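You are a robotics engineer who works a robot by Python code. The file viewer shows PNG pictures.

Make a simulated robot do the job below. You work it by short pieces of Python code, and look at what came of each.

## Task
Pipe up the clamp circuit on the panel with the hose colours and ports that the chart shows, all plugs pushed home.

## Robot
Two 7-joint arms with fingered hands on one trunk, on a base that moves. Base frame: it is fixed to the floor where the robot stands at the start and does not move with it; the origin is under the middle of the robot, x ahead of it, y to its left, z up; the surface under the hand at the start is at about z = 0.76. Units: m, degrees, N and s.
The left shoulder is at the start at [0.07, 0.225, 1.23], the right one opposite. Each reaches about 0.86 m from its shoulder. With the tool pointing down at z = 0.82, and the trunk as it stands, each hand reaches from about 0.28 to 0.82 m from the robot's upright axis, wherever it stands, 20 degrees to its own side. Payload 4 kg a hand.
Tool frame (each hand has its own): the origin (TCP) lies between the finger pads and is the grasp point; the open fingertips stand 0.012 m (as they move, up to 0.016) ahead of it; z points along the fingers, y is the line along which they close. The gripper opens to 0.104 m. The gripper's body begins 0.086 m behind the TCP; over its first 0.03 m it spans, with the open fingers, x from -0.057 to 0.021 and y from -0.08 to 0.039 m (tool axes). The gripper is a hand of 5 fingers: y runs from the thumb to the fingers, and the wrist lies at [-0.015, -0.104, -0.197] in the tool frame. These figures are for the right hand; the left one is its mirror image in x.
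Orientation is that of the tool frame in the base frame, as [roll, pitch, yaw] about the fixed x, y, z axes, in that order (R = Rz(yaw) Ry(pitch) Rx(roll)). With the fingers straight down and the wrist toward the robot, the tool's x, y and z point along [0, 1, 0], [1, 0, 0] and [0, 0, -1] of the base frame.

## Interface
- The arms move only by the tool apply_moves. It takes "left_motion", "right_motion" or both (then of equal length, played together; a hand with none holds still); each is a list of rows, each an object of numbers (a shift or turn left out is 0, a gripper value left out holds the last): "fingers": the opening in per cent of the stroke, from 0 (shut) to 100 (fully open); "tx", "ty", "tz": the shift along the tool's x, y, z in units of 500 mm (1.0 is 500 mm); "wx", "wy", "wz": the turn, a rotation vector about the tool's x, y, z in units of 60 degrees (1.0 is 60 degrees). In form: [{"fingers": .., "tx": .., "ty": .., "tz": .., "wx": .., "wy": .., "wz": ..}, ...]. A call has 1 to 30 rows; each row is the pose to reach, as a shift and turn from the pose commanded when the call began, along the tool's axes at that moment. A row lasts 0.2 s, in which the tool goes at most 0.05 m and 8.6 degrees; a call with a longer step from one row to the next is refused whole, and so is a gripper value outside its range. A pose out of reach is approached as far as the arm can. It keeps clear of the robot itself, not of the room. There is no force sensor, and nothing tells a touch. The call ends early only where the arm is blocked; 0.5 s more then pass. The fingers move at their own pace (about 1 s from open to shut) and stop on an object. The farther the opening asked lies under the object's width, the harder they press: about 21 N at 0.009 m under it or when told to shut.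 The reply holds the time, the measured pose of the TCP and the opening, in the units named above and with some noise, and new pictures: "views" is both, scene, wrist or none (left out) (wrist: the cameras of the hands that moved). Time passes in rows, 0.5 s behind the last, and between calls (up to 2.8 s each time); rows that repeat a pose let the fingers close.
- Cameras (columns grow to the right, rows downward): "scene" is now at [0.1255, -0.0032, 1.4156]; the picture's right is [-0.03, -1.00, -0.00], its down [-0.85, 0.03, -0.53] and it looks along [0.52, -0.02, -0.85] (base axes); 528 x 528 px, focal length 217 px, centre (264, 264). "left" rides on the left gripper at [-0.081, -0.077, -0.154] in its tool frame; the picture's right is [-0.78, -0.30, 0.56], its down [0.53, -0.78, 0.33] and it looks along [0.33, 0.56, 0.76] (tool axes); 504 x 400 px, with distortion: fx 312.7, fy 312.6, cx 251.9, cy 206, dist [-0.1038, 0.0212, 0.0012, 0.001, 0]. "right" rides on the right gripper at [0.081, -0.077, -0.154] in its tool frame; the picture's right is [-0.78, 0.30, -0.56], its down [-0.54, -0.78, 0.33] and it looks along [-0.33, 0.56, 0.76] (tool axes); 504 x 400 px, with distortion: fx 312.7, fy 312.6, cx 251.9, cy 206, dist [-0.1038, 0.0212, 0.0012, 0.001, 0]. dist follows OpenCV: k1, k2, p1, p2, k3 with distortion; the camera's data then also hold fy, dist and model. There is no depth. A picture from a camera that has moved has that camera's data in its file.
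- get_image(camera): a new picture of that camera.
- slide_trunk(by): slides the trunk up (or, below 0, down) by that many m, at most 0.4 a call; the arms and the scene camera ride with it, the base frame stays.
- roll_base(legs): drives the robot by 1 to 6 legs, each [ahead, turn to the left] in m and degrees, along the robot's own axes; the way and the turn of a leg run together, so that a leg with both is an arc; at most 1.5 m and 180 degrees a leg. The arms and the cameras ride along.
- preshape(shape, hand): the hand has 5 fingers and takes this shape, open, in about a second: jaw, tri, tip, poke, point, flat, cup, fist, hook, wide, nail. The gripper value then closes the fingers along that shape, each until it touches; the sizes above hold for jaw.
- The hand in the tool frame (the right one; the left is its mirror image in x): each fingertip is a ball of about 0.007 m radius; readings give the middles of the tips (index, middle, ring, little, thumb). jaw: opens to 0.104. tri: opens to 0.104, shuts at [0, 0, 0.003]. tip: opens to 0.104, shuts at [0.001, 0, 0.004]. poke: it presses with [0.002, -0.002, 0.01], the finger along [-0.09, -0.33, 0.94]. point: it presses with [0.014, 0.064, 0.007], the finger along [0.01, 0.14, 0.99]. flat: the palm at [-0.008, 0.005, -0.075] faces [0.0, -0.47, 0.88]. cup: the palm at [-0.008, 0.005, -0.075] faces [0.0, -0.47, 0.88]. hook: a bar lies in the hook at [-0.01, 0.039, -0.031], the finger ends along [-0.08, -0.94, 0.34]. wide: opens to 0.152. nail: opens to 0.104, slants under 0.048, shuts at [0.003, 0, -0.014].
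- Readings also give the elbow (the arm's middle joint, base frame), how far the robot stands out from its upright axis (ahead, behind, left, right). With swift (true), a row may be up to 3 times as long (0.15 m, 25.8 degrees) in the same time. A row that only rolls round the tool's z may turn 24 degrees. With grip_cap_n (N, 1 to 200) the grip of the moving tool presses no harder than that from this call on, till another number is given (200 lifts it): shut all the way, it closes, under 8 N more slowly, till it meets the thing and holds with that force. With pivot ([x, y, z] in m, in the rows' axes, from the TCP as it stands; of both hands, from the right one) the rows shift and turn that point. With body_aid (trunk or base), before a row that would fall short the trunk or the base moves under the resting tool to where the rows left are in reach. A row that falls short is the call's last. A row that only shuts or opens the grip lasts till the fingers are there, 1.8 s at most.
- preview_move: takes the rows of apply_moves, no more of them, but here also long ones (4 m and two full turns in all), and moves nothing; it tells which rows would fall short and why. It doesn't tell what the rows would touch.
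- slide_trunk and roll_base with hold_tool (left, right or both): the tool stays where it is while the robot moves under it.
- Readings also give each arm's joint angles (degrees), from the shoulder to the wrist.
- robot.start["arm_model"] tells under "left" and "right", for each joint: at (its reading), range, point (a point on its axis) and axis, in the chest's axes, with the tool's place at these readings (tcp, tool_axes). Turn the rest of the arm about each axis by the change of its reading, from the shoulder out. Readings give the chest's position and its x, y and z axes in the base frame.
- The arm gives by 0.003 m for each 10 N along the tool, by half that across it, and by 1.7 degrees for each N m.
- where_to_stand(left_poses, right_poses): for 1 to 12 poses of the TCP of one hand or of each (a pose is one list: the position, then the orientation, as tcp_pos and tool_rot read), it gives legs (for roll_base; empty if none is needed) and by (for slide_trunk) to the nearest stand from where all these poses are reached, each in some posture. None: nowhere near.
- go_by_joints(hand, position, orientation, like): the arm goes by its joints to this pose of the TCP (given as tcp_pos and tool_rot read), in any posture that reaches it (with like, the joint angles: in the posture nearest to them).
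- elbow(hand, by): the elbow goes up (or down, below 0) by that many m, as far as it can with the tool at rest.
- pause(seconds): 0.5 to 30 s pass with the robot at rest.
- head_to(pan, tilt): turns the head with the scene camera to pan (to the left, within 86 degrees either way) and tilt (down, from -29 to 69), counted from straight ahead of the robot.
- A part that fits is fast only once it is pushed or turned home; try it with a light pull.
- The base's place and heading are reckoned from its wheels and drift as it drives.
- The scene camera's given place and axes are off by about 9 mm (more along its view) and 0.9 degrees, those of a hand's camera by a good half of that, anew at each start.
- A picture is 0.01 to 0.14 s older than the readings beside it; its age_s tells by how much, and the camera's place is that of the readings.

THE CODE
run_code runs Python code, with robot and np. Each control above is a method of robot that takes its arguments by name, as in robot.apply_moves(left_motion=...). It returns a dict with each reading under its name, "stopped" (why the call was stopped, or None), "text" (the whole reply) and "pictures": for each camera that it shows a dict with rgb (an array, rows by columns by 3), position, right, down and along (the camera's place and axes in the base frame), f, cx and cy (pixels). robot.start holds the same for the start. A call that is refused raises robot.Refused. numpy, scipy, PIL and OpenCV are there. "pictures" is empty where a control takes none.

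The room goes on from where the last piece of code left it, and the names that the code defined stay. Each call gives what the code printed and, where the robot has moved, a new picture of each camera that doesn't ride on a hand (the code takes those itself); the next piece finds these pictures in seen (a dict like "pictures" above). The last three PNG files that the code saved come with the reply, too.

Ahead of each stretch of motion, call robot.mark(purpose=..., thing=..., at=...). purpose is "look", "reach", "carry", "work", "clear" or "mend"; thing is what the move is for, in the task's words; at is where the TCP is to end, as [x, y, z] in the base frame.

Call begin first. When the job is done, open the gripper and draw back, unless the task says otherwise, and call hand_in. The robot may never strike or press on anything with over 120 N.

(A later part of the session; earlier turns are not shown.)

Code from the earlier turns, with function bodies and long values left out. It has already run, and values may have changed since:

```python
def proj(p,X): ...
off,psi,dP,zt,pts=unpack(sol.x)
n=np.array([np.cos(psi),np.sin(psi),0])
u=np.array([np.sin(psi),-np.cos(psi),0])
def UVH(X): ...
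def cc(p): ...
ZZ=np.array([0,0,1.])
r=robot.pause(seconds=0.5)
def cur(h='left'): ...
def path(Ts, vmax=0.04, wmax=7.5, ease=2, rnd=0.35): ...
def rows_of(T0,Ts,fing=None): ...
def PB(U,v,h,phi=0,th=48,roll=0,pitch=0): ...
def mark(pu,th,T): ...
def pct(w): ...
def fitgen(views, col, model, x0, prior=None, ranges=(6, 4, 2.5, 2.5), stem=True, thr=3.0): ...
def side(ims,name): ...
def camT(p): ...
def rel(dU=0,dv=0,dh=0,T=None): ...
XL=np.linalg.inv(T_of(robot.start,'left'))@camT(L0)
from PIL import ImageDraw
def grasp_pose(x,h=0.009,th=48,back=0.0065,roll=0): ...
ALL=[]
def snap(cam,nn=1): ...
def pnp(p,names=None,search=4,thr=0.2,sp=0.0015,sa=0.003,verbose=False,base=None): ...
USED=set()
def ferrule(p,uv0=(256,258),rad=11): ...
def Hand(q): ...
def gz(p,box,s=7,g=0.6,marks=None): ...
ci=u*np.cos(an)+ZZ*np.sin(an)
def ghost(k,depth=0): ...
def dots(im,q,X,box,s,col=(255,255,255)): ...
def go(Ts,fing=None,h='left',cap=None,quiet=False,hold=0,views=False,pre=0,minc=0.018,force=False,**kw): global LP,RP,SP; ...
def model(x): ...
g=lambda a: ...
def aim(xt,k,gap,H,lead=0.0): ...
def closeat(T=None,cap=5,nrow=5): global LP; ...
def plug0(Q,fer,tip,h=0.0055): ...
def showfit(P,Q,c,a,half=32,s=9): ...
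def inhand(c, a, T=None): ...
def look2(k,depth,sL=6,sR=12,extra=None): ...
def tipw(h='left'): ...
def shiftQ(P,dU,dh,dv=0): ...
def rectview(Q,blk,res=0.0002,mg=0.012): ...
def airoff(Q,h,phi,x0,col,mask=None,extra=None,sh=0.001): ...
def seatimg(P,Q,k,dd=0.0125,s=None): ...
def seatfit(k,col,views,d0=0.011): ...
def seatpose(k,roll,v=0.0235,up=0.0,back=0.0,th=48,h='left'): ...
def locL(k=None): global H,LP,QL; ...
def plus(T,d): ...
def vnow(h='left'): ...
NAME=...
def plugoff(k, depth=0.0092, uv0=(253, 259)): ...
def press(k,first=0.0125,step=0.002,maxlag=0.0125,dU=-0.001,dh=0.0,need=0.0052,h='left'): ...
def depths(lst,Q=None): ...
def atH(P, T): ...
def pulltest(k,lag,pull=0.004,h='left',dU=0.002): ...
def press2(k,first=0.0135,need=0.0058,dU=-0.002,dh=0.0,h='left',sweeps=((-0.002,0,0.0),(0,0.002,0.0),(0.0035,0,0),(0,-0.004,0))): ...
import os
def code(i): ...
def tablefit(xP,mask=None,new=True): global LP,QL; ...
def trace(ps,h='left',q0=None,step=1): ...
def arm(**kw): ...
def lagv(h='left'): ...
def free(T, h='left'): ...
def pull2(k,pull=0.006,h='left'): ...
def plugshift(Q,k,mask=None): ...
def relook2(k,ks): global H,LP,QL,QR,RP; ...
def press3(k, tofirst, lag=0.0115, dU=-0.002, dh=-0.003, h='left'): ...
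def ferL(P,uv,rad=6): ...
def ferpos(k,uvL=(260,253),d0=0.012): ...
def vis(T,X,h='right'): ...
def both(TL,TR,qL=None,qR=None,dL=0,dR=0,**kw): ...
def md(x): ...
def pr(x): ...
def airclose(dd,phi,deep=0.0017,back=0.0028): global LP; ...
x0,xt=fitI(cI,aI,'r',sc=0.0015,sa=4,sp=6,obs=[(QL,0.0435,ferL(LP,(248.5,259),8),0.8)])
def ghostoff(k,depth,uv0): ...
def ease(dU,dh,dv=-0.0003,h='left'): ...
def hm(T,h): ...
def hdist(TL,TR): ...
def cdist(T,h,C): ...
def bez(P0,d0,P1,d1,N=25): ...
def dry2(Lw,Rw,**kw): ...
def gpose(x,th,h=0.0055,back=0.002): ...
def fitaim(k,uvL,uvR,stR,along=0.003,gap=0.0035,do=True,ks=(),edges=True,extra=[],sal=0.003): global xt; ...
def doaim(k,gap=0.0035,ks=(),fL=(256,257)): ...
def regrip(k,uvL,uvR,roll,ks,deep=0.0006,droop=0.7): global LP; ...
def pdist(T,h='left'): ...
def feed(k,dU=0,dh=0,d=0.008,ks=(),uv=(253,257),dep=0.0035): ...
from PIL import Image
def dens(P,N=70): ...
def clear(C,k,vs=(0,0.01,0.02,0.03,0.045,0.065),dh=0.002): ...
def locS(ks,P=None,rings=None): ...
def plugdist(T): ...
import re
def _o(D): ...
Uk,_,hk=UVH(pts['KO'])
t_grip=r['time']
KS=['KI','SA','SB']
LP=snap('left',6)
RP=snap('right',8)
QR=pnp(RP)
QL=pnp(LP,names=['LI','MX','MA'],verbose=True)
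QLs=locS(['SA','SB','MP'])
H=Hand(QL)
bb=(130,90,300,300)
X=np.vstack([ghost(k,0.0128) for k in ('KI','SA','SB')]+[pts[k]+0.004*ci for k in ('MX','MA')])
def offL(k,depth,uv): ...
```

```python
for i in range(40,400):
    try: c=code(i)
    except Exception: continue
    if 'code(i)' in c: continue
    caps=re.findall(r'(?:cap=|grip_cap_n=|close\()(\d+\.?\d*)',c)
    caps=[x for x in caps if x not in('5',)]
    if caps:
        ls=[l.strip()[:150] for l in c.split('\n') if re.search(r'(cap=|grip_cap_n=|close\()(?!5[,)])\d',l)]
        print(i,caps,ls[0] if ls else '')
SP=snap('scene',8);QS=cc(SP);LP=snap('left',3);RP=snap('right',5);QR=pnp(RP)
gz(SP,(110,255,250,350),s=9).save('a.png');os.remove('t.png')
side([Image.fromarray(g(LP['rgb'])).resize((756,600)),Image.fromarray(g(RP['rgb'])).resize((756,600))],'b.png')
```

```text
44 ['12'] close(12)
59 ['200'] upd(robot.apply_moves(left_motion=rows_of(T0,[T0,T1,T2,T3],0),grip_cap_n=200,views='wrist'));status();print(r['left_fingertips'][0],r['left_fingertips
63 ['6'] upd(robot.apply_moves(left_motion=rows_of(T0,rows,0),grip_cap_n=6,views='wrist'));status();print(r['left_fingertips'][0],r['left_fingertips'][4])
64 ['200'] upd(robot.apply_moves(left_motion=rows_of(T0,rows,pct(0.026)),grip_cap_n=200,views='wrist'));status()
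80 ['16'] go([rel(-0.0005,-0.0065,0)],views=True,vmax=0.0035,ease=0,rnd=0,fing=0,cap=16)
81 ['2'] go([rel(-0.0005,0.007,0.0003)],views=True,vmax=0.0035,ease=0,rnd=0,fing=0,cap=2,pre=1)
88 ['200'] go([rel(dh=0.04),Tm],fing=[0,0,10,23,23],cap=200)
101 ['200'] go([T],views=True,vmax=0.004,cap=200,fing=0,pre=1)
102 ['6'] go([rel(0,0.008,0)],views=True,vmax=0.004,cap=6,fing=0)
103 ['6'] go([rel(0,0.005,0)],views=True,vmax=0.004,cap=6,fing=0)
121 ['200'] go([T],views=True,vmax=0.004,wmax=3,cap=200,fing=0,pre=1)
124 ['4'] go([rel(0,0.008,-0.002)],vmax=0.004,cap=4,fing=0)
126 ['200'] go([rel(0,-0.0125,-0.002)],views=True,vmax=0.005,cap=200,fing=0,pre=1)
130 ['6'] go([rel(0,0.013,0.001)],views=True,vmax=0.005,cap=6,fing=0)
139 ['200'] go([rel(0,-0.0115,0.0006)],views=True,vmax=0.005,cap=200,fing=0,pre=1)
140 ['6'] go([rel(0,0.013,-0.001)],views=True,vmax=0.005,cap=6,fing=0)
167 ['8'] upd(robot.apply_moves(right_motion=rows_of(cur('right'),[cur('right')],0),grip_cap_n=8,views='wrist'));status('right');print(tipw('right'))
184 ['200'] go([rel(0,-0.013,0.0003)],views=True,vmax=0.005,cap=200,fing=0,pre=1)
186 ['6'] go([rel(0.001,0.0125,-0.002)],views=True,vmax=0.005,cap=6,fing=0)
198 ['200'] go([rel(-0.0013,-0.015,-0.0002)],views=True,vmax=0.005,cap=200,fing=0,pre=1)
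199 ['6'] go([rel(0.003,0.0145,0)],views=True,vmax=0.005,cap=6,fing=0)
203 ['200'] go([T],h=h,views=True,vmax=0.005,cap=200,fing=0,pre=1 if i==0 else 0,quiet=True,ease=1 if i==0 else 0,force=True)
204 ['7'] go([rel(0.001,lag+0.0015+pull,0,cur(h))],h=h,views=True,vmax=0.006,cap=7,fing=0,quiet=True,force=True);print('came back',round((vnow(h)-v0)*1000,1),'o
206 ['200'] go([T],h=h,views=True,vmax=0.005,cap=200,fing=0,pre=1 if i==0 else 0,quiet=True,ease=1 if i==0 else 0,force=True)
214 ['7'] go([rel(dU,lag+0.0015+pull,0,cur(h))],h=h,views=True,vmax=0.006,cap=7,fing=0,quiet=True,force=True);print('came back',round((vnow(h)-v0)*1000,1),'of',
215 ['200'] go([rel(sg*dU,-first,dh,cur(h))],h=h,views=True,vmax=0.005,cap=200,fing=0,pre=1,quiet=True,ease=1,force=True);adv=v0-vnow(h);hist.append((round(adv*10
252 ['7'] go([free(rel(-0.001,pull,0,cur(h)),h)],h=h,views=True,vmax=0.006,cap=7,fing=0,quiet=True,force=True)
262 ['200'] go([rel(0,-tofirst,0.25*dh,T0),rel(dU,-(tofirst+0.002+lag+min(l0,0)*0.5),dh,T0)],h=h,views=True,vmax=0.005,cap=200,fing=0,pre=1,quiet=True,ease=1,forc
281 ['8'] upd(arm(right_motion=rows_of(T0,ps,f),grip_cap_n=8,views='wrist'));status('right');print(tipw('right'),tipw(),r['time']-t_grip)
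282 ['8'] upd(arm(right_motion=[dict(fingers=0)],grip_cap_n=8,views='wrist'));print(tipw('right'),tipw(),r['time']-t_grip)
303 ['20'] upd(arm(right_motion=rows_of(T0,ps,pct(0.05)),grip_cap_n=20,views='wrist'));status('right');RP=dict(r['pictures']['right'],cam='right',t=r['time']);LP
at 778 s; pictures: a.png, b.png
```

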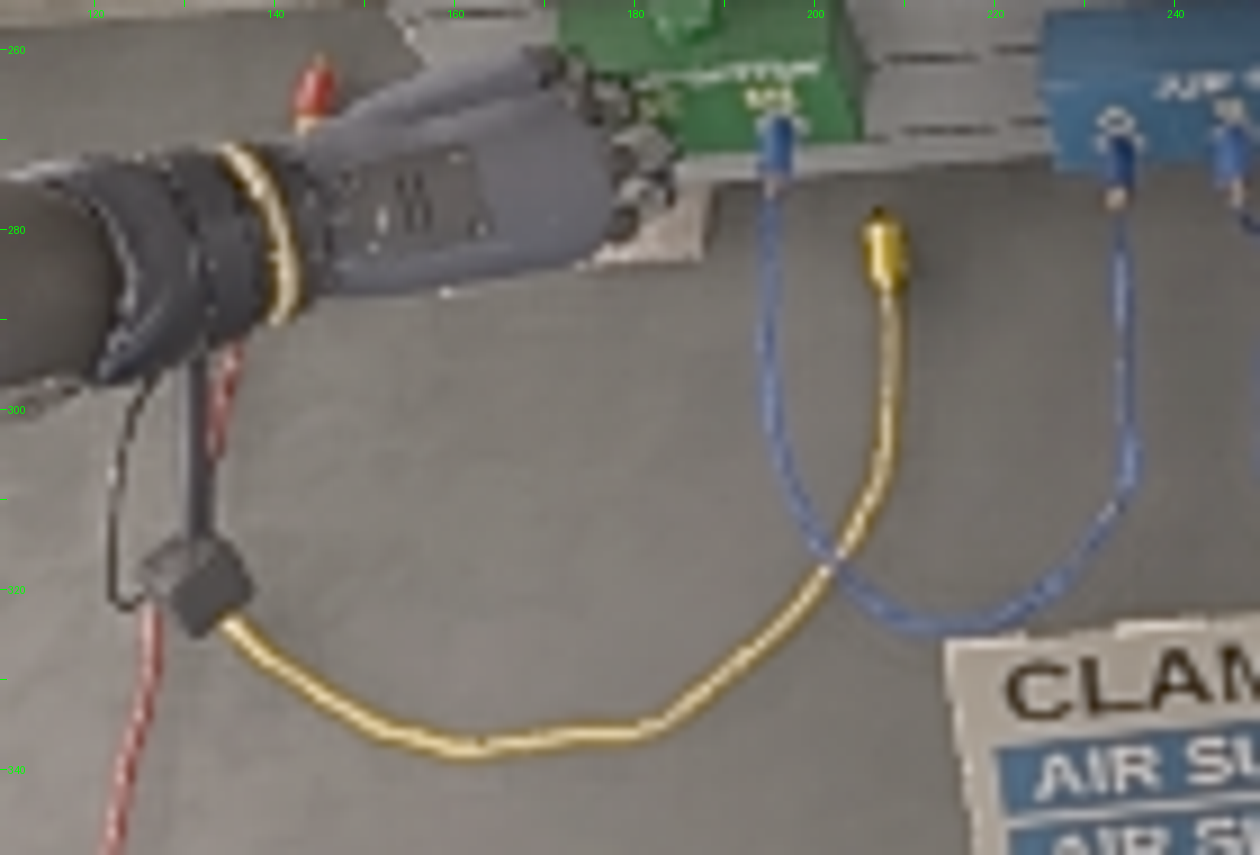

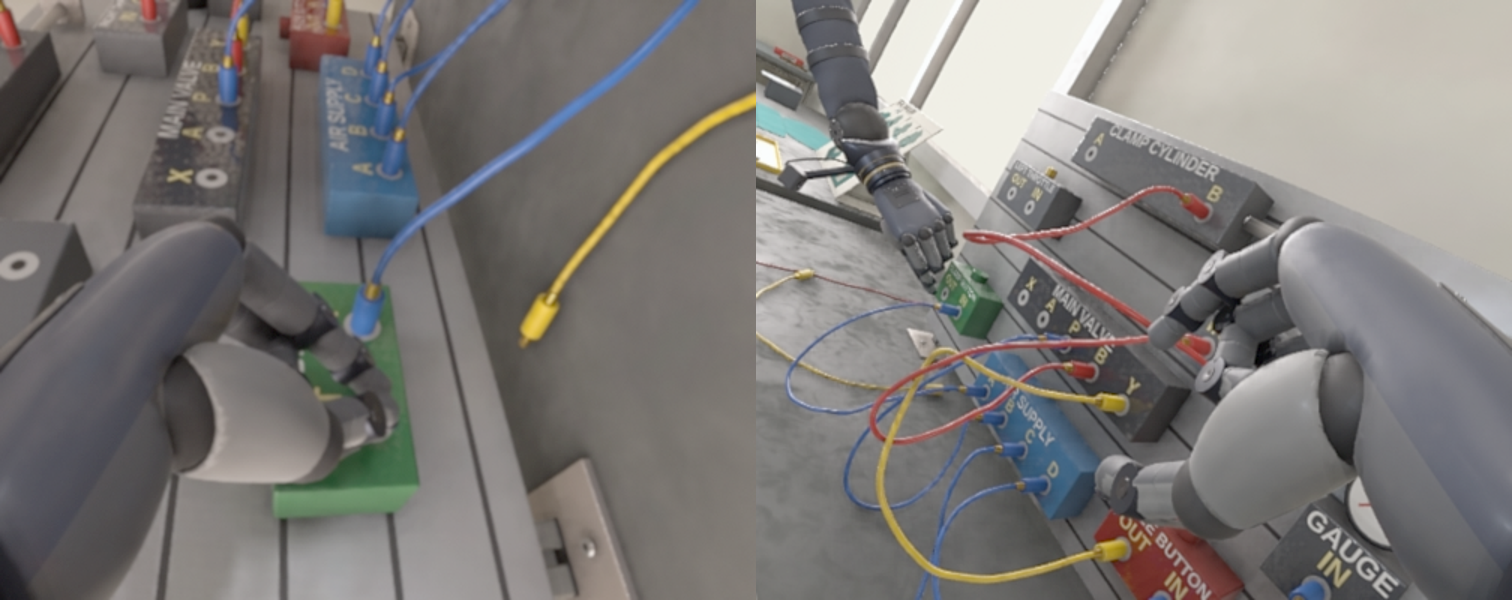

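```python
Ls=[p for p in ALL if p.get('cam')=='left' and 't' in p];seen_t=set();rows_=[]
for p in Ls:
    t=round(p['t'],1)
    if t in seen_t: continue
    seen_t.add(t)
    try: f,w=ferrule(p,(258,256),11)
    except Exception: continue
    if np.isfinite(f).all() and 45<w<190:
        Tc=camT(p)@np.linalg.inv(XL);rows_.append((t,*np.round(f,1),round(w),*np.round(UVH(Tc[:3,3])*1000).astype(int)))
print(len(Ls),len(rows_))
prev=-9
for x in rows_:
    if x[0]-prev>9: print()
    print('%.1f:(%.1f,%.1f)@%d,%d,%d'%(x[0],x[1],x[2],x[4],x[5],x[6]),end='  ');prev=x[0]
```

```text
394 121

82.8:(265.6,254.3)@80,34,9  84.6:(264.6,251.3)@83,34,12  86.8:(258.7,256.8)@69,49,88  88.0:(259.3,255.6)@71,30,91  89.4:(261.9,251.7)@72,22,92  90.8:(263.8,248.9)@73,16,93  92.6:(251.0,263.5)@71,30,87  99.5:(250.6,265.4)@74,26,90  102.0:(251.5,264.4)@73,25,89  108.5:(252.0,260.9)@-318,84,45  111.0:(267.7,248.9)@-324,82,10  112.8:(249.6,254.1)@-308,75,10  113.7:(247.9,258.6)@-301,73,10  115.2:(248.0,254.5)@-301,73,10  120.5:(255.0,251.7)@297,50,213  122.0:(255.8,250.7)@292,24,217  122.9:(257.7,248.5)@294,15,217  123.8:(259.6,247.4)@294,11,218  125.2:(258.3,251.6)@293,14,217  
144.7:(255.4,260.9)@236,69,41  151.0:(255.8,258.0)@296,49,216  152.5:(256.0,256.7)@295,37,217  154.4:(256.1,257.2)@295,28,217  156.4:(256.9,253.7)@295,20,217  158.8:(256.6,256.5)@293,21,216  159.9:(255.9,257.9)@294,22,216  
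172.6:(257.1,250.7)@-612,383,55  174.1:(254.9,264.0)@-620,398,9  175.5:(254.1,258.9)@-618,395,10  177.8:(256.0,254.5)@-599,297,149  
188.1:(262.7,254.6)@21,50,97  189.6:(262.4,252.3)@22,35,93  190.9:(263.2,250.8)@24,26,93  192.5:(266.8,247.5)@25,21,91  193.3:(264.5,247.8)@24,20,94  196.5:(254.5,251.1)@22,20,89  197.8:(251.0,257.8)@23,25,88  199.3:(252.1,254.7)@24,22,86  200.6:(251.1,255.8)@25,20,88  202.0:(249.8,259.6)@22,23,90  208.2:(253.7,258.5)@-256,117,9  209.6:(254.7,254.0)@-254,116,10  214.1:(258.6,254.2)@223,52,119  215.4:(258.4,253.3)@225,37,122  216.9:(259.3,252.8)@224,24,124  218.2:(262.4,250.2)@226,18,124  220.7:(259.1,254.0)@222,20,123  229.7:(256.4,257.7)@-463,379,49  
380.3:(251.9,259.3)@21,25,91  382.0:(252.7,259.8)@21,24,91  383.5:(254.2,256.8)@22,20,90  384.0:(254.1,257.5)@23,19,90  385.8:(251.6,259.2)@22,22,90  390.0:(253.3,261.0)@70,24,91  391.7:(253.1,261.2)@71,26,90  393.0:(253.7,258.5)@70,21,91  393.4:(254.3,257.7)@70,20,91  394.9:(253.0,261.8)@68,24,90  
413.0:(253.8,260.2)@228,24,120  414.7:(254.5,259.5)@227,24,120  416.1:(257.0,256.6)@226,23,121  416.7:(257.2,255.9)@226,23,121  417.2:(258.1,256.4)@227,18,122  418.7:(256.2,260.0)@226,22,120  424.1:(256.4,260.5)@294,27,217  425.2:(255.2,261.5)@294,25,215  426.7:(257.7,258.1)@294,20,218  427.2:(257.3,257.4)@293,20,218  427.8:(257.3,256.4)@292,20,218  429.3:(265.9,260.1)@291,21,221  
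488.0:(258.1,256.3)@-182,51,49  
498.2:(265.4,253.1)@97,134,768  
643.1:(256.7,263.9)@-750,107,9  644.6:(253.5,256.8)@-748,109,10  653.4:(260.1,257.6)@-24,49,97  654.7:(259.2,256.7)@-24,37,94  656.1:(263.0,253.9)@-24,26,94  659.4:(259.4,253.9)@-24,28,88  660.9:(252.4,255.9)@-24,28,85  662.3:(253.7,255.2)@-24,28,88  663.7:(253.4,252.3)@-27,19,87  664.5:(252.7,253.1)@-25,16,87  666.0:(250.0,256.9)@-26,19,87  669.7:(238.2,266.2)@-197,151,49  671.1:(257.5,257.0)@-196,148,9  672.6:(256.5,249.5)@-194,146,11  675.6:(254.5,252.5)@-195,147,8  676.7:(255.8,249.2)@-194,146,9  679.6:(263.5,253.2)@0,47,209  680.8:(263.8,252.7)@0,31,209  682.3:(276.6,248.5)@-2,18,208  690.3:(254.7,256.1)@-155,-14,9  691.8:(255.7,257.5)@-154,-12,10  694.8:(256.9,256.8)@0,48,210  696.2:(257.1,257.2)@0,35,206  697.7:(258.2,256.6)@0,28,206  699.3:(262.9,252.5)@-1,16,208  700.4:(264.5,250.6)@0,15,208  701.1:(263.9,250.1)@-1,12,209  702.8:(268.2,257.9)@0,16,213  705.7:(259.0,252.0)@-5,30,243  711.3:(257.0,262.4)@-715,83,10  712.7:(256.5,257.4)@-714,84,10  721.1:(261.9,254.5)@-71,53,93  723.2:(261.8,253.9)@-71,52,95  724.6:(262.0,254.6)@-73,32,93  730.3:(254.6,257.0)@-6,33,9  731.8:(256.4,256.0)@-5,32,10  733.9:(258.5,258.2)@-72,45,91  735.0:(258.8,258.1)@-72,33,91  736.4:(260.5,258.1)@-72,27,93  738.1:(262.4,254.9)@-72,14,94  739.3:(260.4,258.3)@-73,17,94  744.6:(256.6,257.3)@-311,125,10  746.1:(256.5,253.2)@-309,124,10  749.3:(259.5,252.1)@-204,44,122  750.5:(259.5,251.6)@-206,31,122  751.8:(261.2,251.7)@-207,22,122  753.1:(262.7,247.5)@-206,11,122  754.7:(261.3,253.0)@-206,14,124  
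772.1:(263.4,253.3)@-258,24,123
at 778 s; pictures: none, as the robot has not moved
```

```python
def at(t): return [p for p in Ls if abs(p['t']-t)<0.06][0]
def strip(ts,fn,bb=(228,232,282,292),s=7):
    ims=[]
    for t in ts:
        im=gz(at(t),bb,s=s,g=0.55);D=ImageDraw.Draw(im);D.text((4,im.height-14),str(t),fill=(255,255,255))
        for x_ in (240,250,260,270): D.line([((x_-bb[0]+.5)*s,0),((x_-bb[0]+.5)*s,im.height)],fill=(0,255,0),width=1)
        ims.append(im)
    side(ims,fn);os.remove('t.png')
strip([762.7,770.9,772.1,724.6,726.3],'a.png');strip([644.6,654.7,656.1,680.8,682.3],'b.png');strip([735.0,736.4,738.1,750.5,751.8],'c.png')
```

```text
at 778 s; pictures: a.png, b.png, c.png
```

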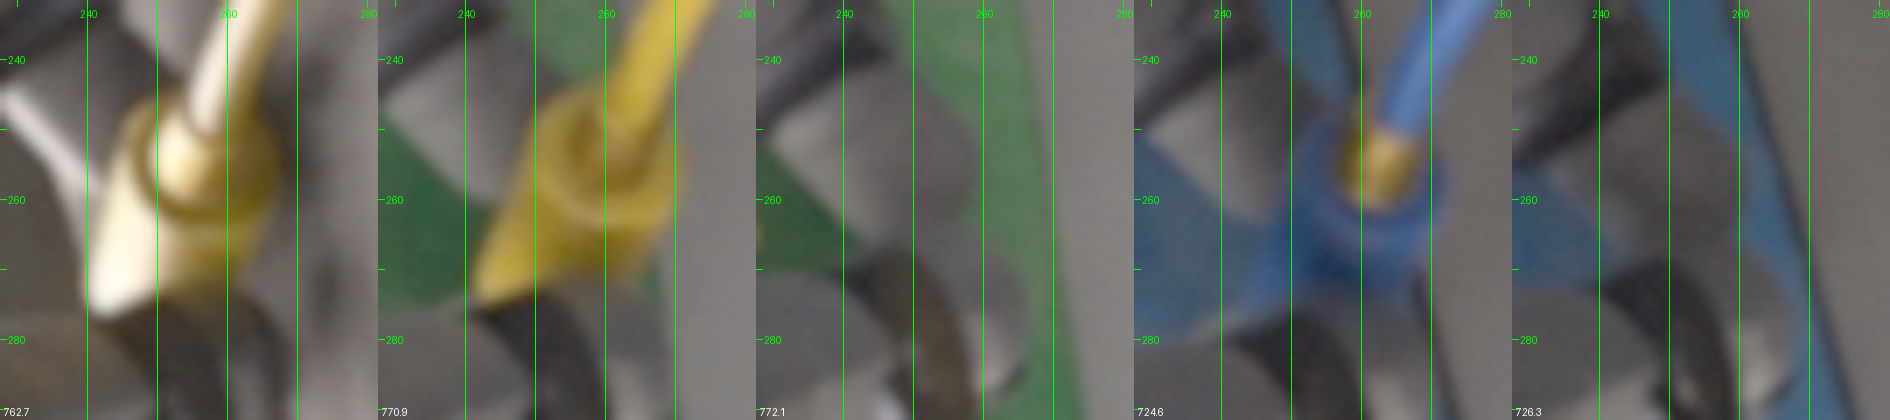

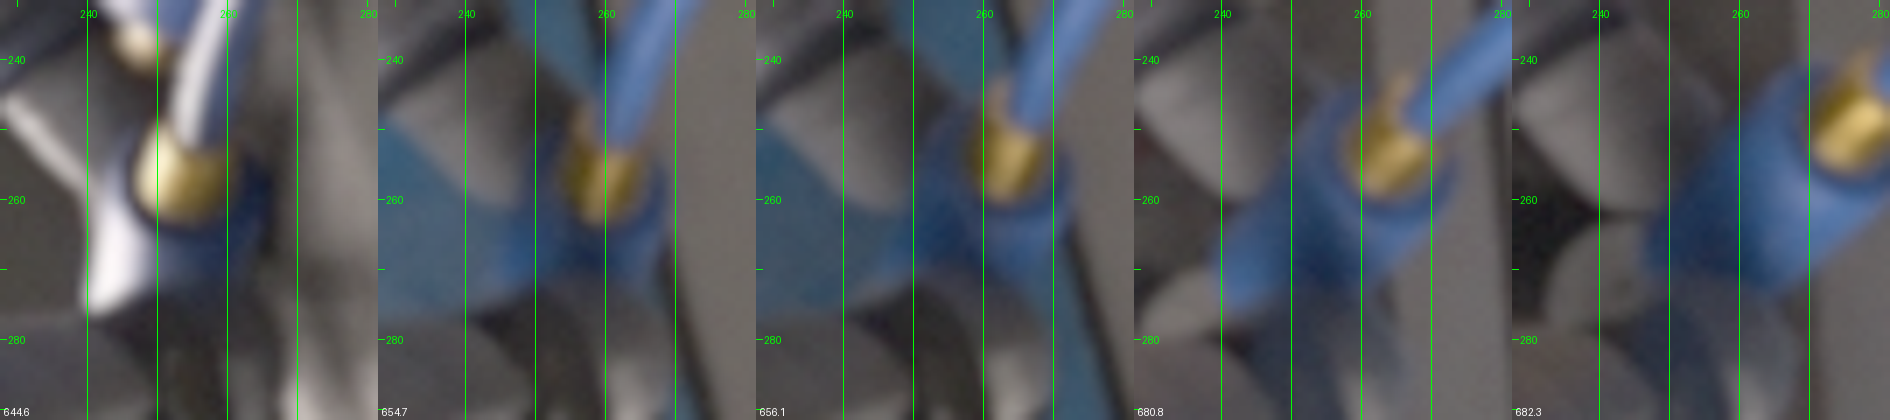

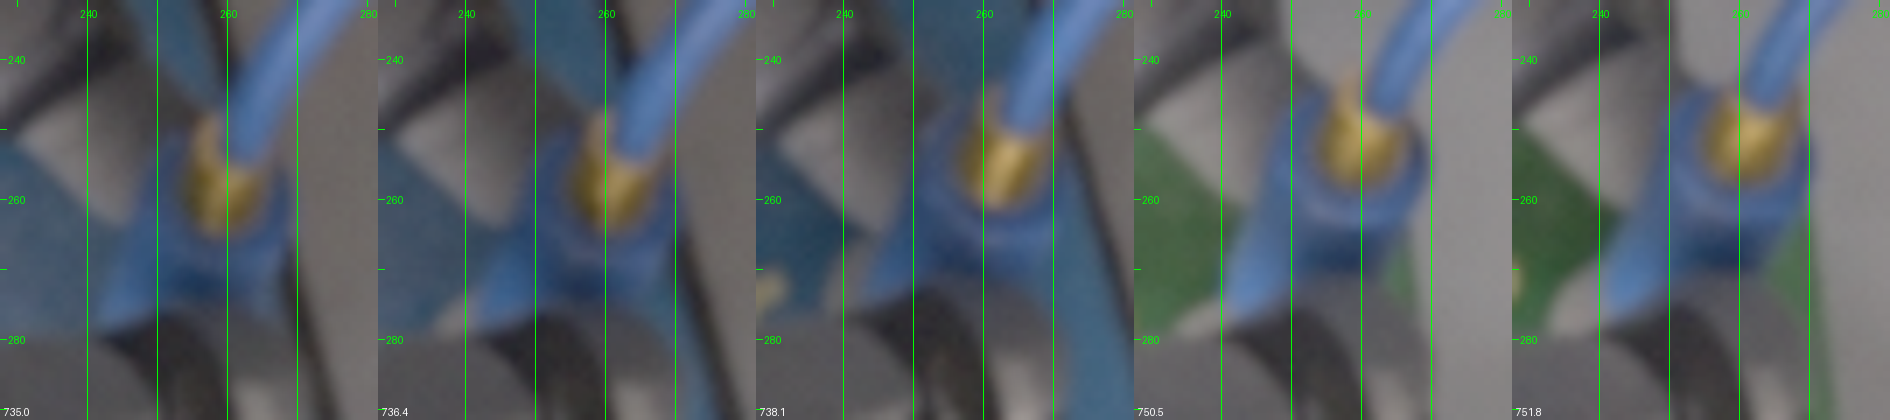

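```python
SP=snap('scene',8);QS=cc(SP);LP=snap('left',3);QL=pnp(LP,names=['LI','MX','MA'])
xa=plug0(QS,(208,287.3),(207,277.5));xb=plug0(QL,(368,198.5),(348,231));print(xa,xb)
o=fitgen([(QL,None,None),(QS,None,None)],'y',model,xb[0],stem=False,ranges=(5,3,2.5,2.5));xP=o[0];print(xP,o[1],o[2])
showfit(LP,QL,*model(xP)[:2],half=35,s=8).save('a.png')
PLX=np.vstack([pts[k]-n*v for k in USED for v in (0.005,0.015,0.025,0.031)])
Tg=grasp_pose(xP,h=0.006,back=0.006,roll=3);Th=rel(-0.006,0.014,0.024,Tg)
way=[rel(-0.004,0.025,-0.004),PB(-0.25,0.058,0.065,0,48,8),PB(-0.222,0.04,0.038,1,48,4),Th]
ps=path([cur()]+way+[Tg],vmax=0.02);s=trace(ps);print([(pdist(T)[1],plugdist(T)) for T in ps]);print(r['time'])
```

```text
(array([-0.1886, -0.0076,  8.2092]), np.float64(0.049246639304900905)) (array([-0.1885, -0.0108,  6.3384]), np.float64(0.04408719225544156))
[-0.1869 -0.0118  7.4251] [0.0001 0.0002 1.0396] 0.3479560697905287
0 [-258   31  121] True [  62   72 -110   91 -134  -21  155] [23.4  6. ] 121
1 [-259   43  116] True [  59   73 -108   92 -131  -21  151] [22.7  7.1] 122
2 [-257   52  101] True [  54   72 -105   92 -126  -22  143] [22.2  8.3] 122
3 [-254   55   84] True [  49   70 -102   91 -121  -23  135] [22.1  8.8] 122
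4 [-247   55   67] True [  46   68  -99   89 -117  -23  128] [22.3  9. ] 121
5 [-237   49   53] True [  43   65  -97   87 -112  -21  122] [22.5  8.5] 119
6 [-225   41   42] True [  41   62  -93   85 -107  -18  116] [22.7  7.7] 115
7 [-212   29   36] True [ 38  59 -87  84 -99 -14 106] [21.7  6.7] 109
8 [-200   16   31] True [ 35  56 -81  82 -86 -12  92] [20.8  5.6] 103
9 [-191    4   21] True [ 35  52 -81  78 -81 -11  87] [20.6  4.4] 100
10 [-188   -3   11] True [ 35  50 -80  75 -86 -11  92] [20.7  3.8] 99
11 [-186   -6    6] True [ 36  49 -81  73 -90 -12  96] [20.7  3.5] 99
[(22, 24), (33, 28), (43, 32), (48, 37), (49, 31), (44, 18), (36, 3), (24, -1), (10, 6), (4, 4), (12, 3), (15, 4)]
772.1
at 778 s; pictures: a.png
```

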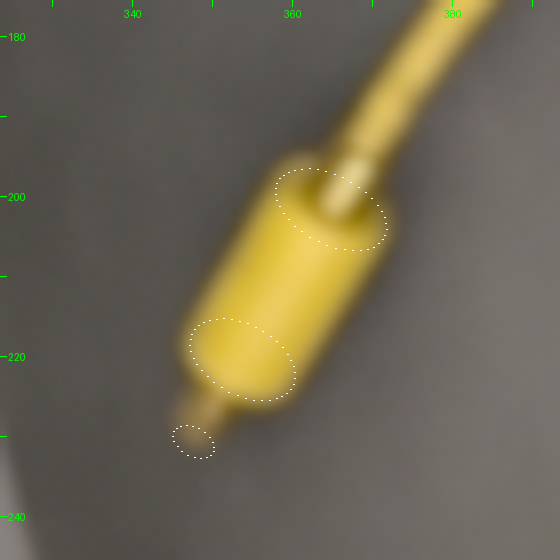

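```python
PLX=np.vstack([pts[k]-n*v for k in USED for v in (0.005,0.012,0.02)]);FEX=np.vstack([pts[k]-n*v for k in USED for v in (0.028,0.033)])
def plugdist(T): return min(round((cdist(T,'left',PLX)-0.0064)*1000),round((cdist(T,'left',FEX)-0.0035)*1000))
xP=np.array([-0.1874,-0.011,7.4])
Tg=grasp_pose(xP,h=0.006,back=0.0072,roll=3);Th=rel(0.002,0.028,0.016,Tg)
way=[rel(-0.004,0.025,-0.004),PB(-0.252,0.062,0.06,0,48,8),PB(-0.222,0.055,0.03,3,48,4),Th]
ps=path([cur()]+way,vmax=0.02)+path([Th,rel(0.001,0.01,0.005,Tg),Tg],vmax=0.01);s=trace(ps);print([(pdist(T)[1],plugdist(T)) for T in ps])
print(robot.preview_move(left_motion=rows_of(cur(),ps))['text'][:200])
```

```text
0 [-258   32  121] True [  62   72 -110   91 -134  -21  155] [23.4  6. ] 121
1 [-259   43  116] True [  59   73 -108   92 -131  -21  151] [22.7  7.2] 122
2 [-258   53  101] True [  54   72 -105   92 -126  -22  143] [22.2  8.4] 122
3 [-255   57   83] True [  49   70 -102   91 -121  -23  136] [22.2  9. ] 123
4 [-251   60   65] True [  45   68 -100   89 -117  -23  128] [22.2  9.5] 122
5 [-241   59   50] True [  42   65  -96   88 -110  -22  120] [22.2  9.5] 120
6 [-228   55   37] True [  38   63  -91   87 -102  -19  110] [22.1  9.3] 115
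7 [-213   47   29] True [ 35  60 -87  86 -92 -16  99] [20.8  8.5] 110
8 [-199   36   25] True [ 34  57 -84  85 -81 -15  87] [19.8  7.5] 105
9 [-189   28   23] True [ 35  55 -84  83 -73 -15  80] [19.2  6.8] 103
10 [-184   24   22] True [ 36  54 -84  83 -69 -15  76] [19.   6.5] 102
11 [-185   22   21] True [ 36  53 -84  82 -70 -15  77] [19.2  6.2] 102
12 [-185   17   18] True [ 35  53 -83  81 -73 -14  80] [19.6  5.8] 101
13 [-185   10   14] True [ 35  51 -82  78 -78 -13  84] [20.   5.1] 100
14 [-186    3   10] True [ 35  50 -81  76 -83 -12  89] [20.3  4.4] 99
15 [-186   -1    7] True [ 35  50 -81  74 -87 -12  93] [20.6  3.9] 99
16 [-186   -4    6] True [ 36  49 -82  73 -89 -12  95] [20.7  3.7] 100
[(23, 26), (34, 30), (44, 34), (50, 41), (54, 38), (54, 29), (50, 19), (42, 14), (30, 18), (23, 21), (20, 21), (19, 21), (16, 20), (14, 15), (15, 10), (16, 7), (17, 6)]
every row is in reach
left fingertips at the last pose, as now bent (base frame): [[0.619, -0.2, 0.764], [0.58, -0.188, 0.812], [0.586, -0.184, 0.829], [0.59, -0.183, 0.841], [0.619, -0.189, 0.765]]
at 778 s; pictures: scene
```

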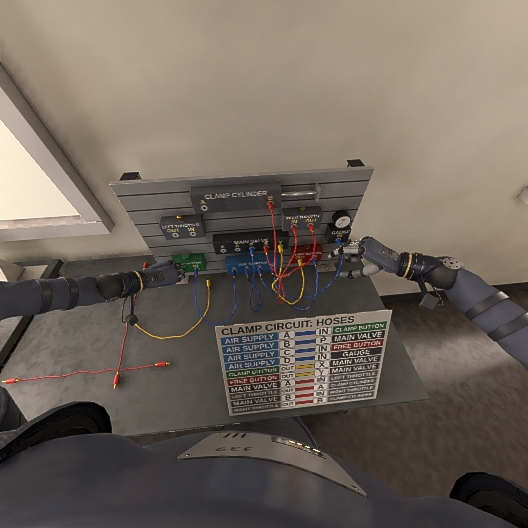

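```python
mark('mend','fallen yellow plug, take it again',Tg)
go([free(T) for T in way],fing=pct(0.022),views=True,cap=5,vmax=0.02,wmax=5)
x1,i1=tablefit(xP)
side([i1,Image.fromarray(g(LP['rgb'])).resize((756,600))],'a.png');print(np.round(lagv()*1000,1))
```

```text
t 780.5 left UVH [-182.7   23.6   23.4] q [ 38  54 -88  83 -70 -17  79] sw 105 clr [19.   6.4] grip 0.0234 hs 0.537 
   err [-0.5  1.4 -0.1] tips [  0.   17.8   4.2  -0.4 -18.9   3.1]
fit [-0.1859 -0.0137  8.506 ] sd [0.0002 0.001  1.2918] rms 0.38 inhand [ 34.7   2.6 -15.9]
[-1.3  0.6 -1.1]
at 781 s; pictures: scene, a.png
```

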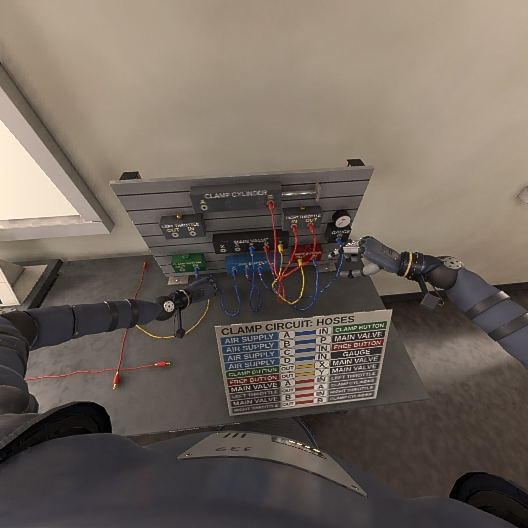

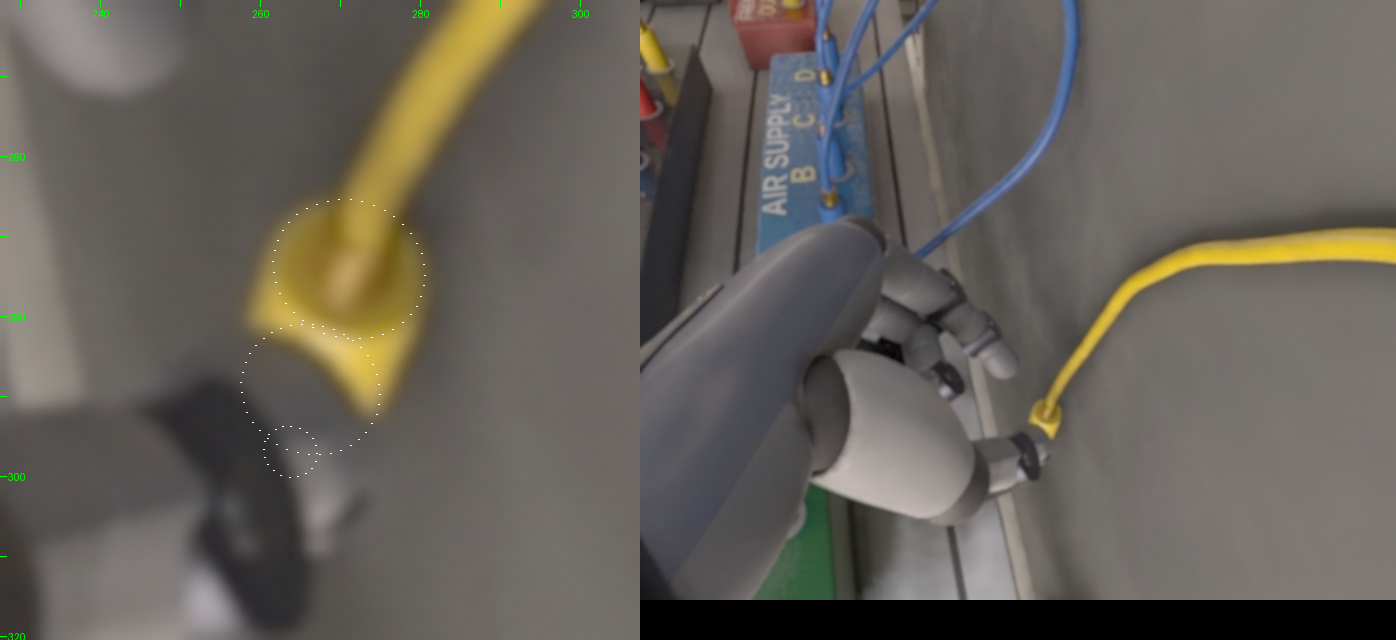

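```python
x1=np.array([-0.187,-0.0115,7.8])
Tg=grasp_pose(x1,h=0.0064,back=0.0072,roll=3)
go([free(rel(0.001,0.011,0.007,Tg)),free(Tg)],views=True,vmax=0.01,minc=0.012)
LP=snap('left',3);QL=cc(LP);c,a,d=model(x1);print(inhand(c,a),np.round(lagv()*1000,1))
showfit(LP,QL,c,a,half=45,s=7).save('a.png')
```

```text
t 782.1 left UVH [-184.5   -2.     9.6] q [ 37  50 -84  74 -83 -14  91] sw 102 clr [20.3  4. ] grip 0.0236 hs 0.538 
   err [0.2 3.  2.2] tips [  0.   17.8   4.2   0.9 -18.1   3.3]
[ 6.6 -1.2 -2.5] [-1.6 -2.2 -3.5]
at 782 s; pictures: scene, a.png
```

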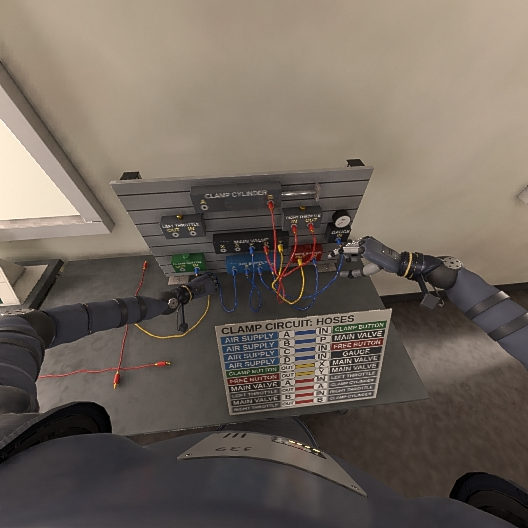

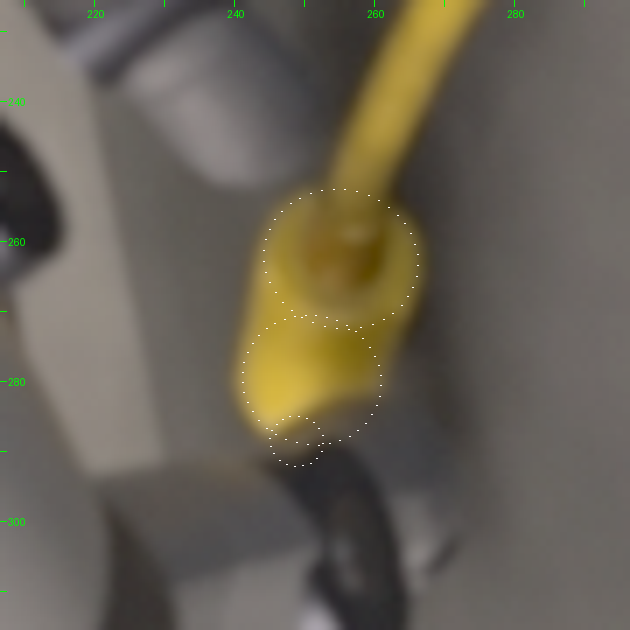

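```python
closeat(rel(-0.0008,-0.0003,-0.001),cap=11,nrow=5);t_grip=r['time'];print(tipw(),np.round(lagv()*1000,1))
Ls.append(LP);strip([762.7,round(LP['t'],1)],'a.png')
```

```text
t 783.6 left UVH [-185.5   -3.4    8.9] q [ 37  50 -84  74 -84 -14  92] sw 102 clr [20.4  3.8] grip 0.0064 hs 0.538 
tips [ -1.6  10.    4.1   1.9 -11.3   3.2]
21.3 [-1.4 -1.1 -3.8]
at 784 s; pictures: scene, a.png
```

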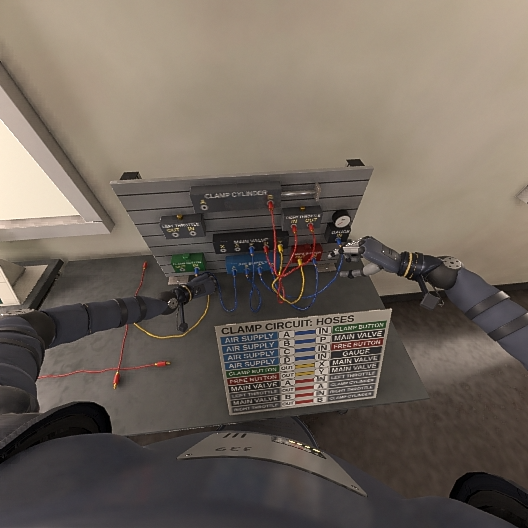

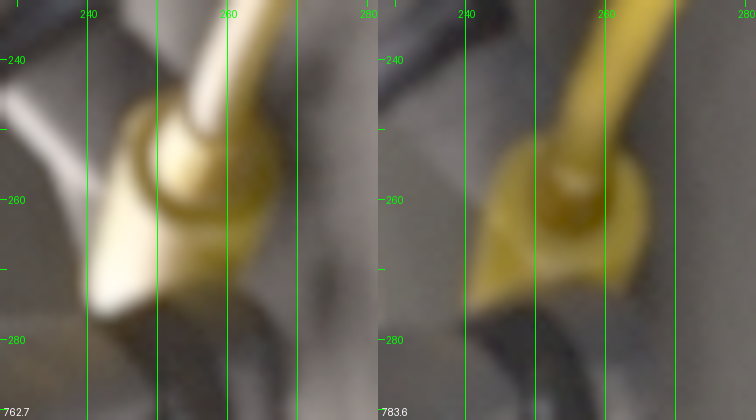

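```python
w1=[rel(0.001,0.008,0.008),PB(-0.19,0.03,0.024,6,48,4),PB(-0.222,0.052,0.034,3,48,6),PB(-0.25,0.055,0.055,0,48,8)]
w2=[PB(-0.257,0.054,0.095,0,48,11,-2),PB(Uk,0.049,hk+0.004,0,48,12,-3)]
ps=path([cur()]+w1,vmax=0.018,wmax=5);print([(pdist(T)[1],plugdist(T)) for T in ps+path([w1[-1]]+w2,vmax=0.02)])
mark('carry','yellow hose plug to CLAMP BUTTON OUT',w2[-1])
go([free(T) for T in w1],views=True,vmax=0.018,wmax=5,cap=10);print(tipw(),r['time']-t_grip)
t1=LP['t'];Ls.append(LP);strip([783.6,round(t1,1),770.9],'a.png')
```

```text
[(12, 8), (11, 14), (20, 19), (30, 15), (39, 11), (46, 14), (49, 23), (50, 31), (50, 35), (50, 35), (49, 37), (47, 37), (43, 32), (41, 32), (40, 33)]
t 785.9 left UVH [-249.2   52.7   57.6] q [  45   67  -99   87 -120  -23  132] sw 122 clr [23.   8.6] grip 0.0037 hs 0.536 
   err [-0.6 -3.3 -1.1] tips [ -2.1  11.1   5.3   1.2 -11.9   3.3]
23.0 2.2999999999999545
at 786 s; pictures: scene, a.png
```

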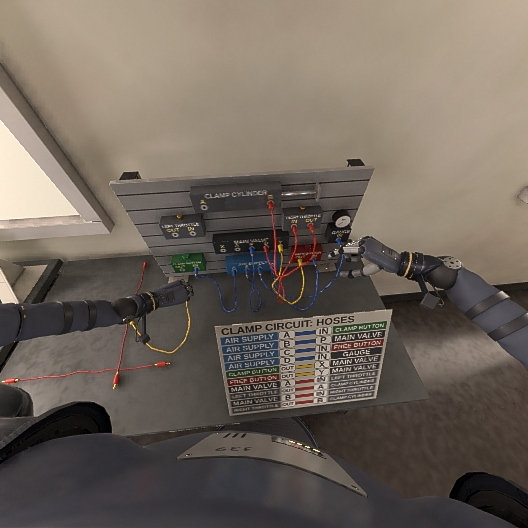

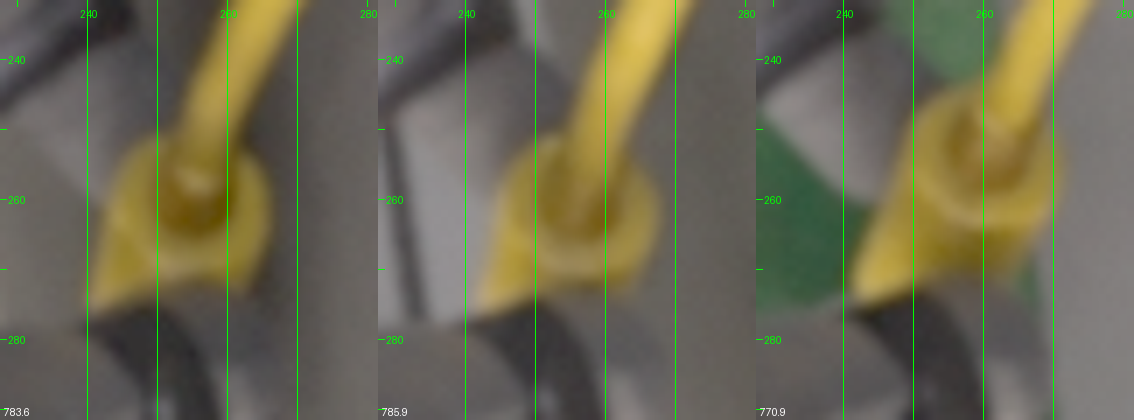

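```python
w2[-1]=PB(Uk,0.05,hk+0.004,0,48,12,-1);w2[0]=PB(-0.256,0.054,0.095,0,48,11,-1)
go([free(T) for T in w2],views=True,vmax=0.022,wmax=5);print(tipw(),r['time']-t_grip)
relook2('KO',KS)
side(look2('KO',-0.013),'a.png');Ls.append(LP);strip([783.6,round(t1,1),round(LP['t'],1)],'b.png')
```

```text
t 787.2 left UVH [-254.7   48.4  123.3] q [  53   74 -101   95 -126  -22  141] sw 120 clr [21.7  8.2] grip 0.0037 hs 0.536 
   err [ 1.  -0.3  1. ] tips [ -2.1  11.1   5.3   1.2 -11.9   3.3]
23.0 3.6000000000000227
hand [-254.4   47.6  123. ] pinch [-254.1   44.8  119.8] ['MA'] tipw 23.0 lag [-1.9  1.7 -2.6]
at 787 s; pictures: scene, a.png, b.png
```

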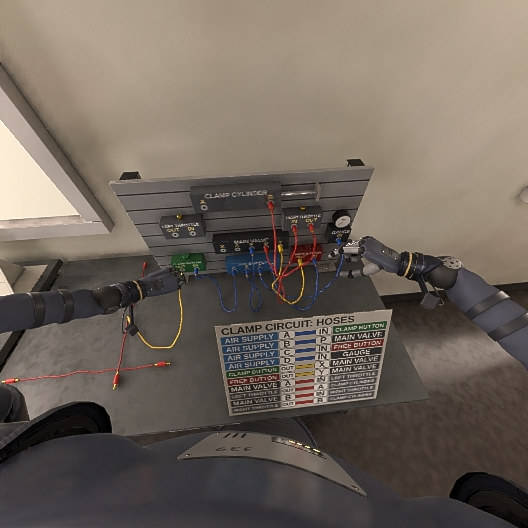

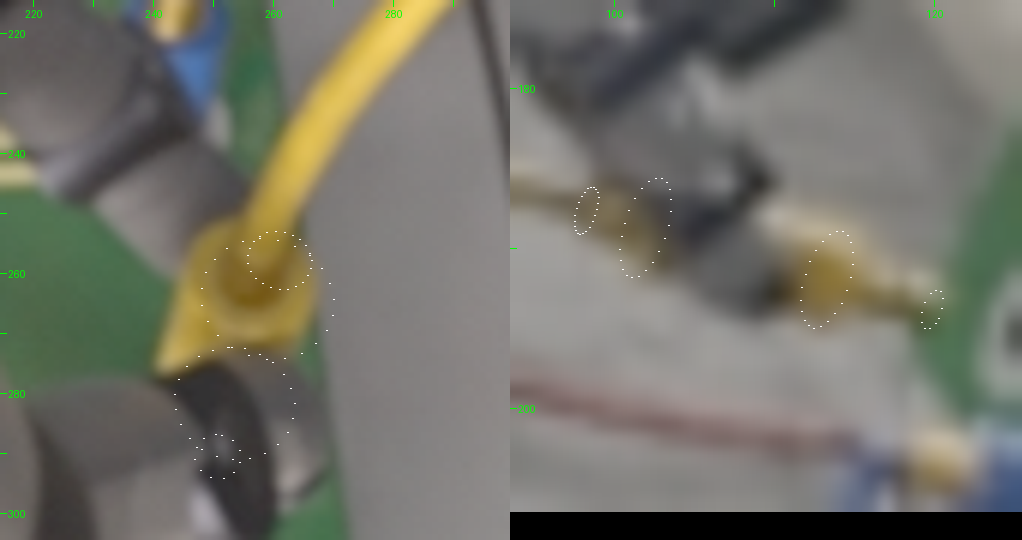

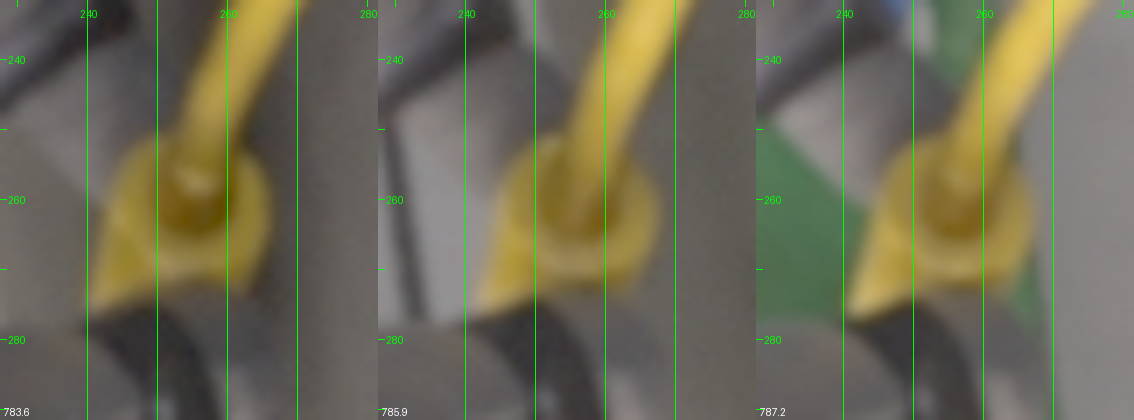

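```python
LP=snap('left',6);RP=snap('right',8);QR=pnp(RP);QLp=pnp(LP,names=['LI','MX','MA'],verbose=True);QL=locS(['SA','SB','MP']);H=Hand(QL)
print(proj(QLp,pts['KO']-n*0.04),proj(QL,pts['KO']-n*0.04))
QL=QLp;H=Hand(QL)
fitaim('KO',(256.4,259.5),(100.4,188.1),(117.7,193.1),along=0.006,do=False,ks=KS)
```

```text
pnp left ['MA'] shift mm [ 0.4 -0.3  0. ] deg [0.02 0.03 0.02] rms 0.00
cam 3 [ 0.1 -0.2  0. ] [0.12 0.03 0.12] res 0.3
[256.1948 273.4034] [256.703  273.8216]
points [-254.1   12.4  117.7] [-1.3 -1.1] [ 0.1 -0.7  0.7 -0.6  0.3  0.  -1.2 -0.6 -0.2  0.4 -0. ]
edges  [-253.4   12.8  118.2] [-2.3  0. ] [ 0.9 -1.   0.3 -0.5  0.3 -0.1 -1.  -0.7 -0.3  0.9  0.1]
inhand [ 5.1 -0.6 -1.5] port [-256.6    0.   116.7]
at 787 s; pictures: b.png
```

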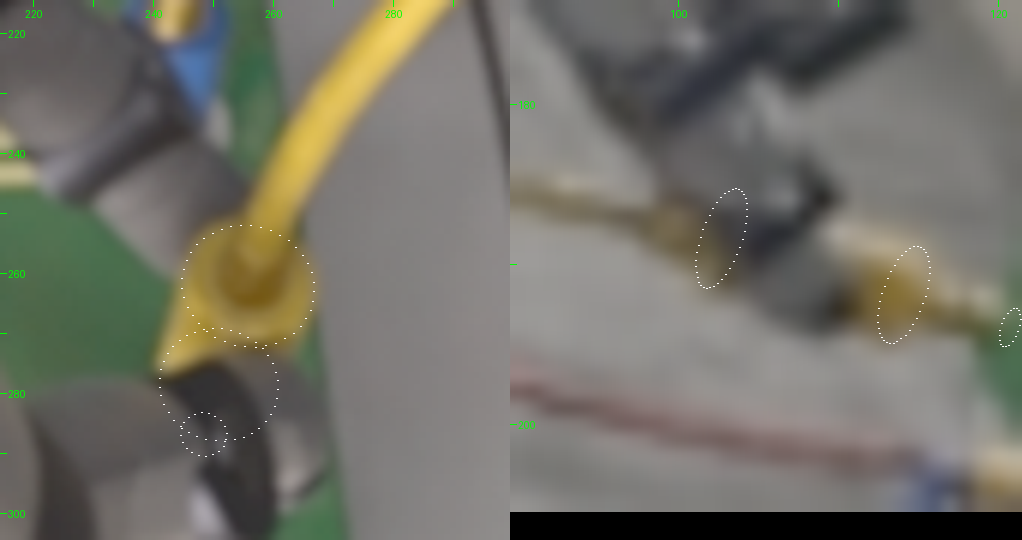

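```python
xt[2]-=0.0005;xt[3]=-0.8;xt[0]-=0.0003
go([aim(xt,'KO',0.003,H)],views=True,vmax=0.008,wmax=4,minc=0.012)
relook2('KO',KS);side(look2('KO',-0.003),'a.png');print(r['time']-t_grip)
print(offL('KO',-0.003,(256.4,259.5)),proj(QR,pts['KO']-n*0.0465),proj(QR,pts['KO']-n*0.0095))
```

```text
t 788.4 left UVH [-258.3   38.6  122. ] q [  53   74 -101   93 -126  -22  142] sw 120 clr [22.4  7.5] grip 0.0038 hs 0.536 
   err [-1.5 -0.2 -0.2] tips [ -2.1  11.1   5.3   1.2 -11.9   3.3]
hand [-256.8   39.2  121.9] pinch [-256.5   36.3  118.6] ['LI', 'MX', 'MA'] tipw 23.0 lag [-0.4  1.8 -2.5]
4.7999999999999545
[-0.6  0.5] [104.6653 189.4726] [121.3983 194.2454]
at 788 s; pictures: scene, a.png
```

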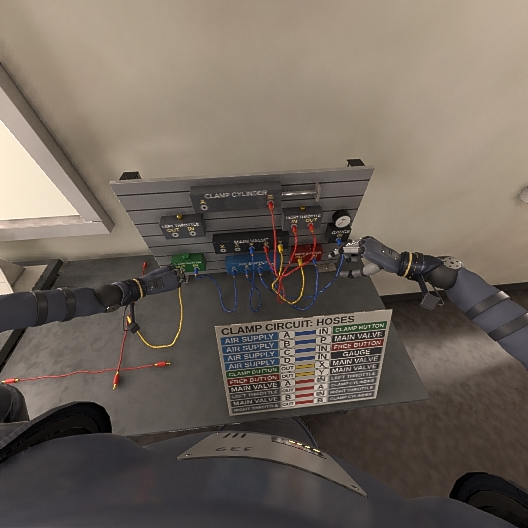

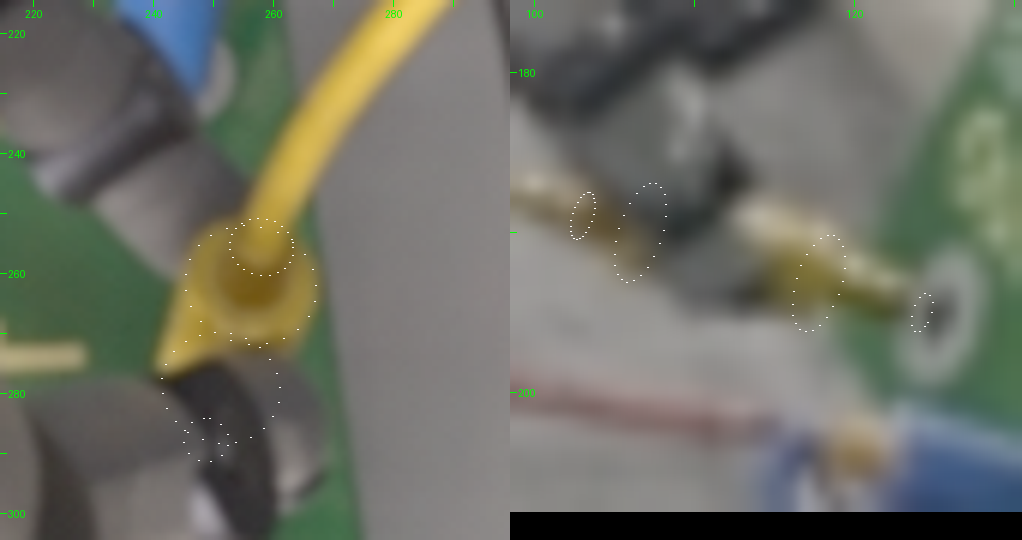

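```python
mark('work','push the plug into '+NAME['KO'],rel(0,-0.017,0))
go([rel(-0.0002,-0.0075,-0.0004)],views=True,vmax=0.004)
relook2('KO',KS);side(look2('KO',0.0045),'a.png')
```

```text
t 789.7 left UVH [-257.5   33.1  120.9] q [  54   72 -102   92 -127  -22  144] sw 120 clr [23.1  6.7] grip 0.0039 hs 0.536 
   err [ 1.   2.  -0.7] tips [ -2.   10.2   5.1   1.2 -11.9   3.3]
hand [-257.3   31.5  121. ] pinch [-257.6   28.7  117.7] ['LI', 'MX', 'MA'] tipw 22.1 lag [-1.5 -0.1 -1.8]
at 790 s; pictures: scene, a.png
```

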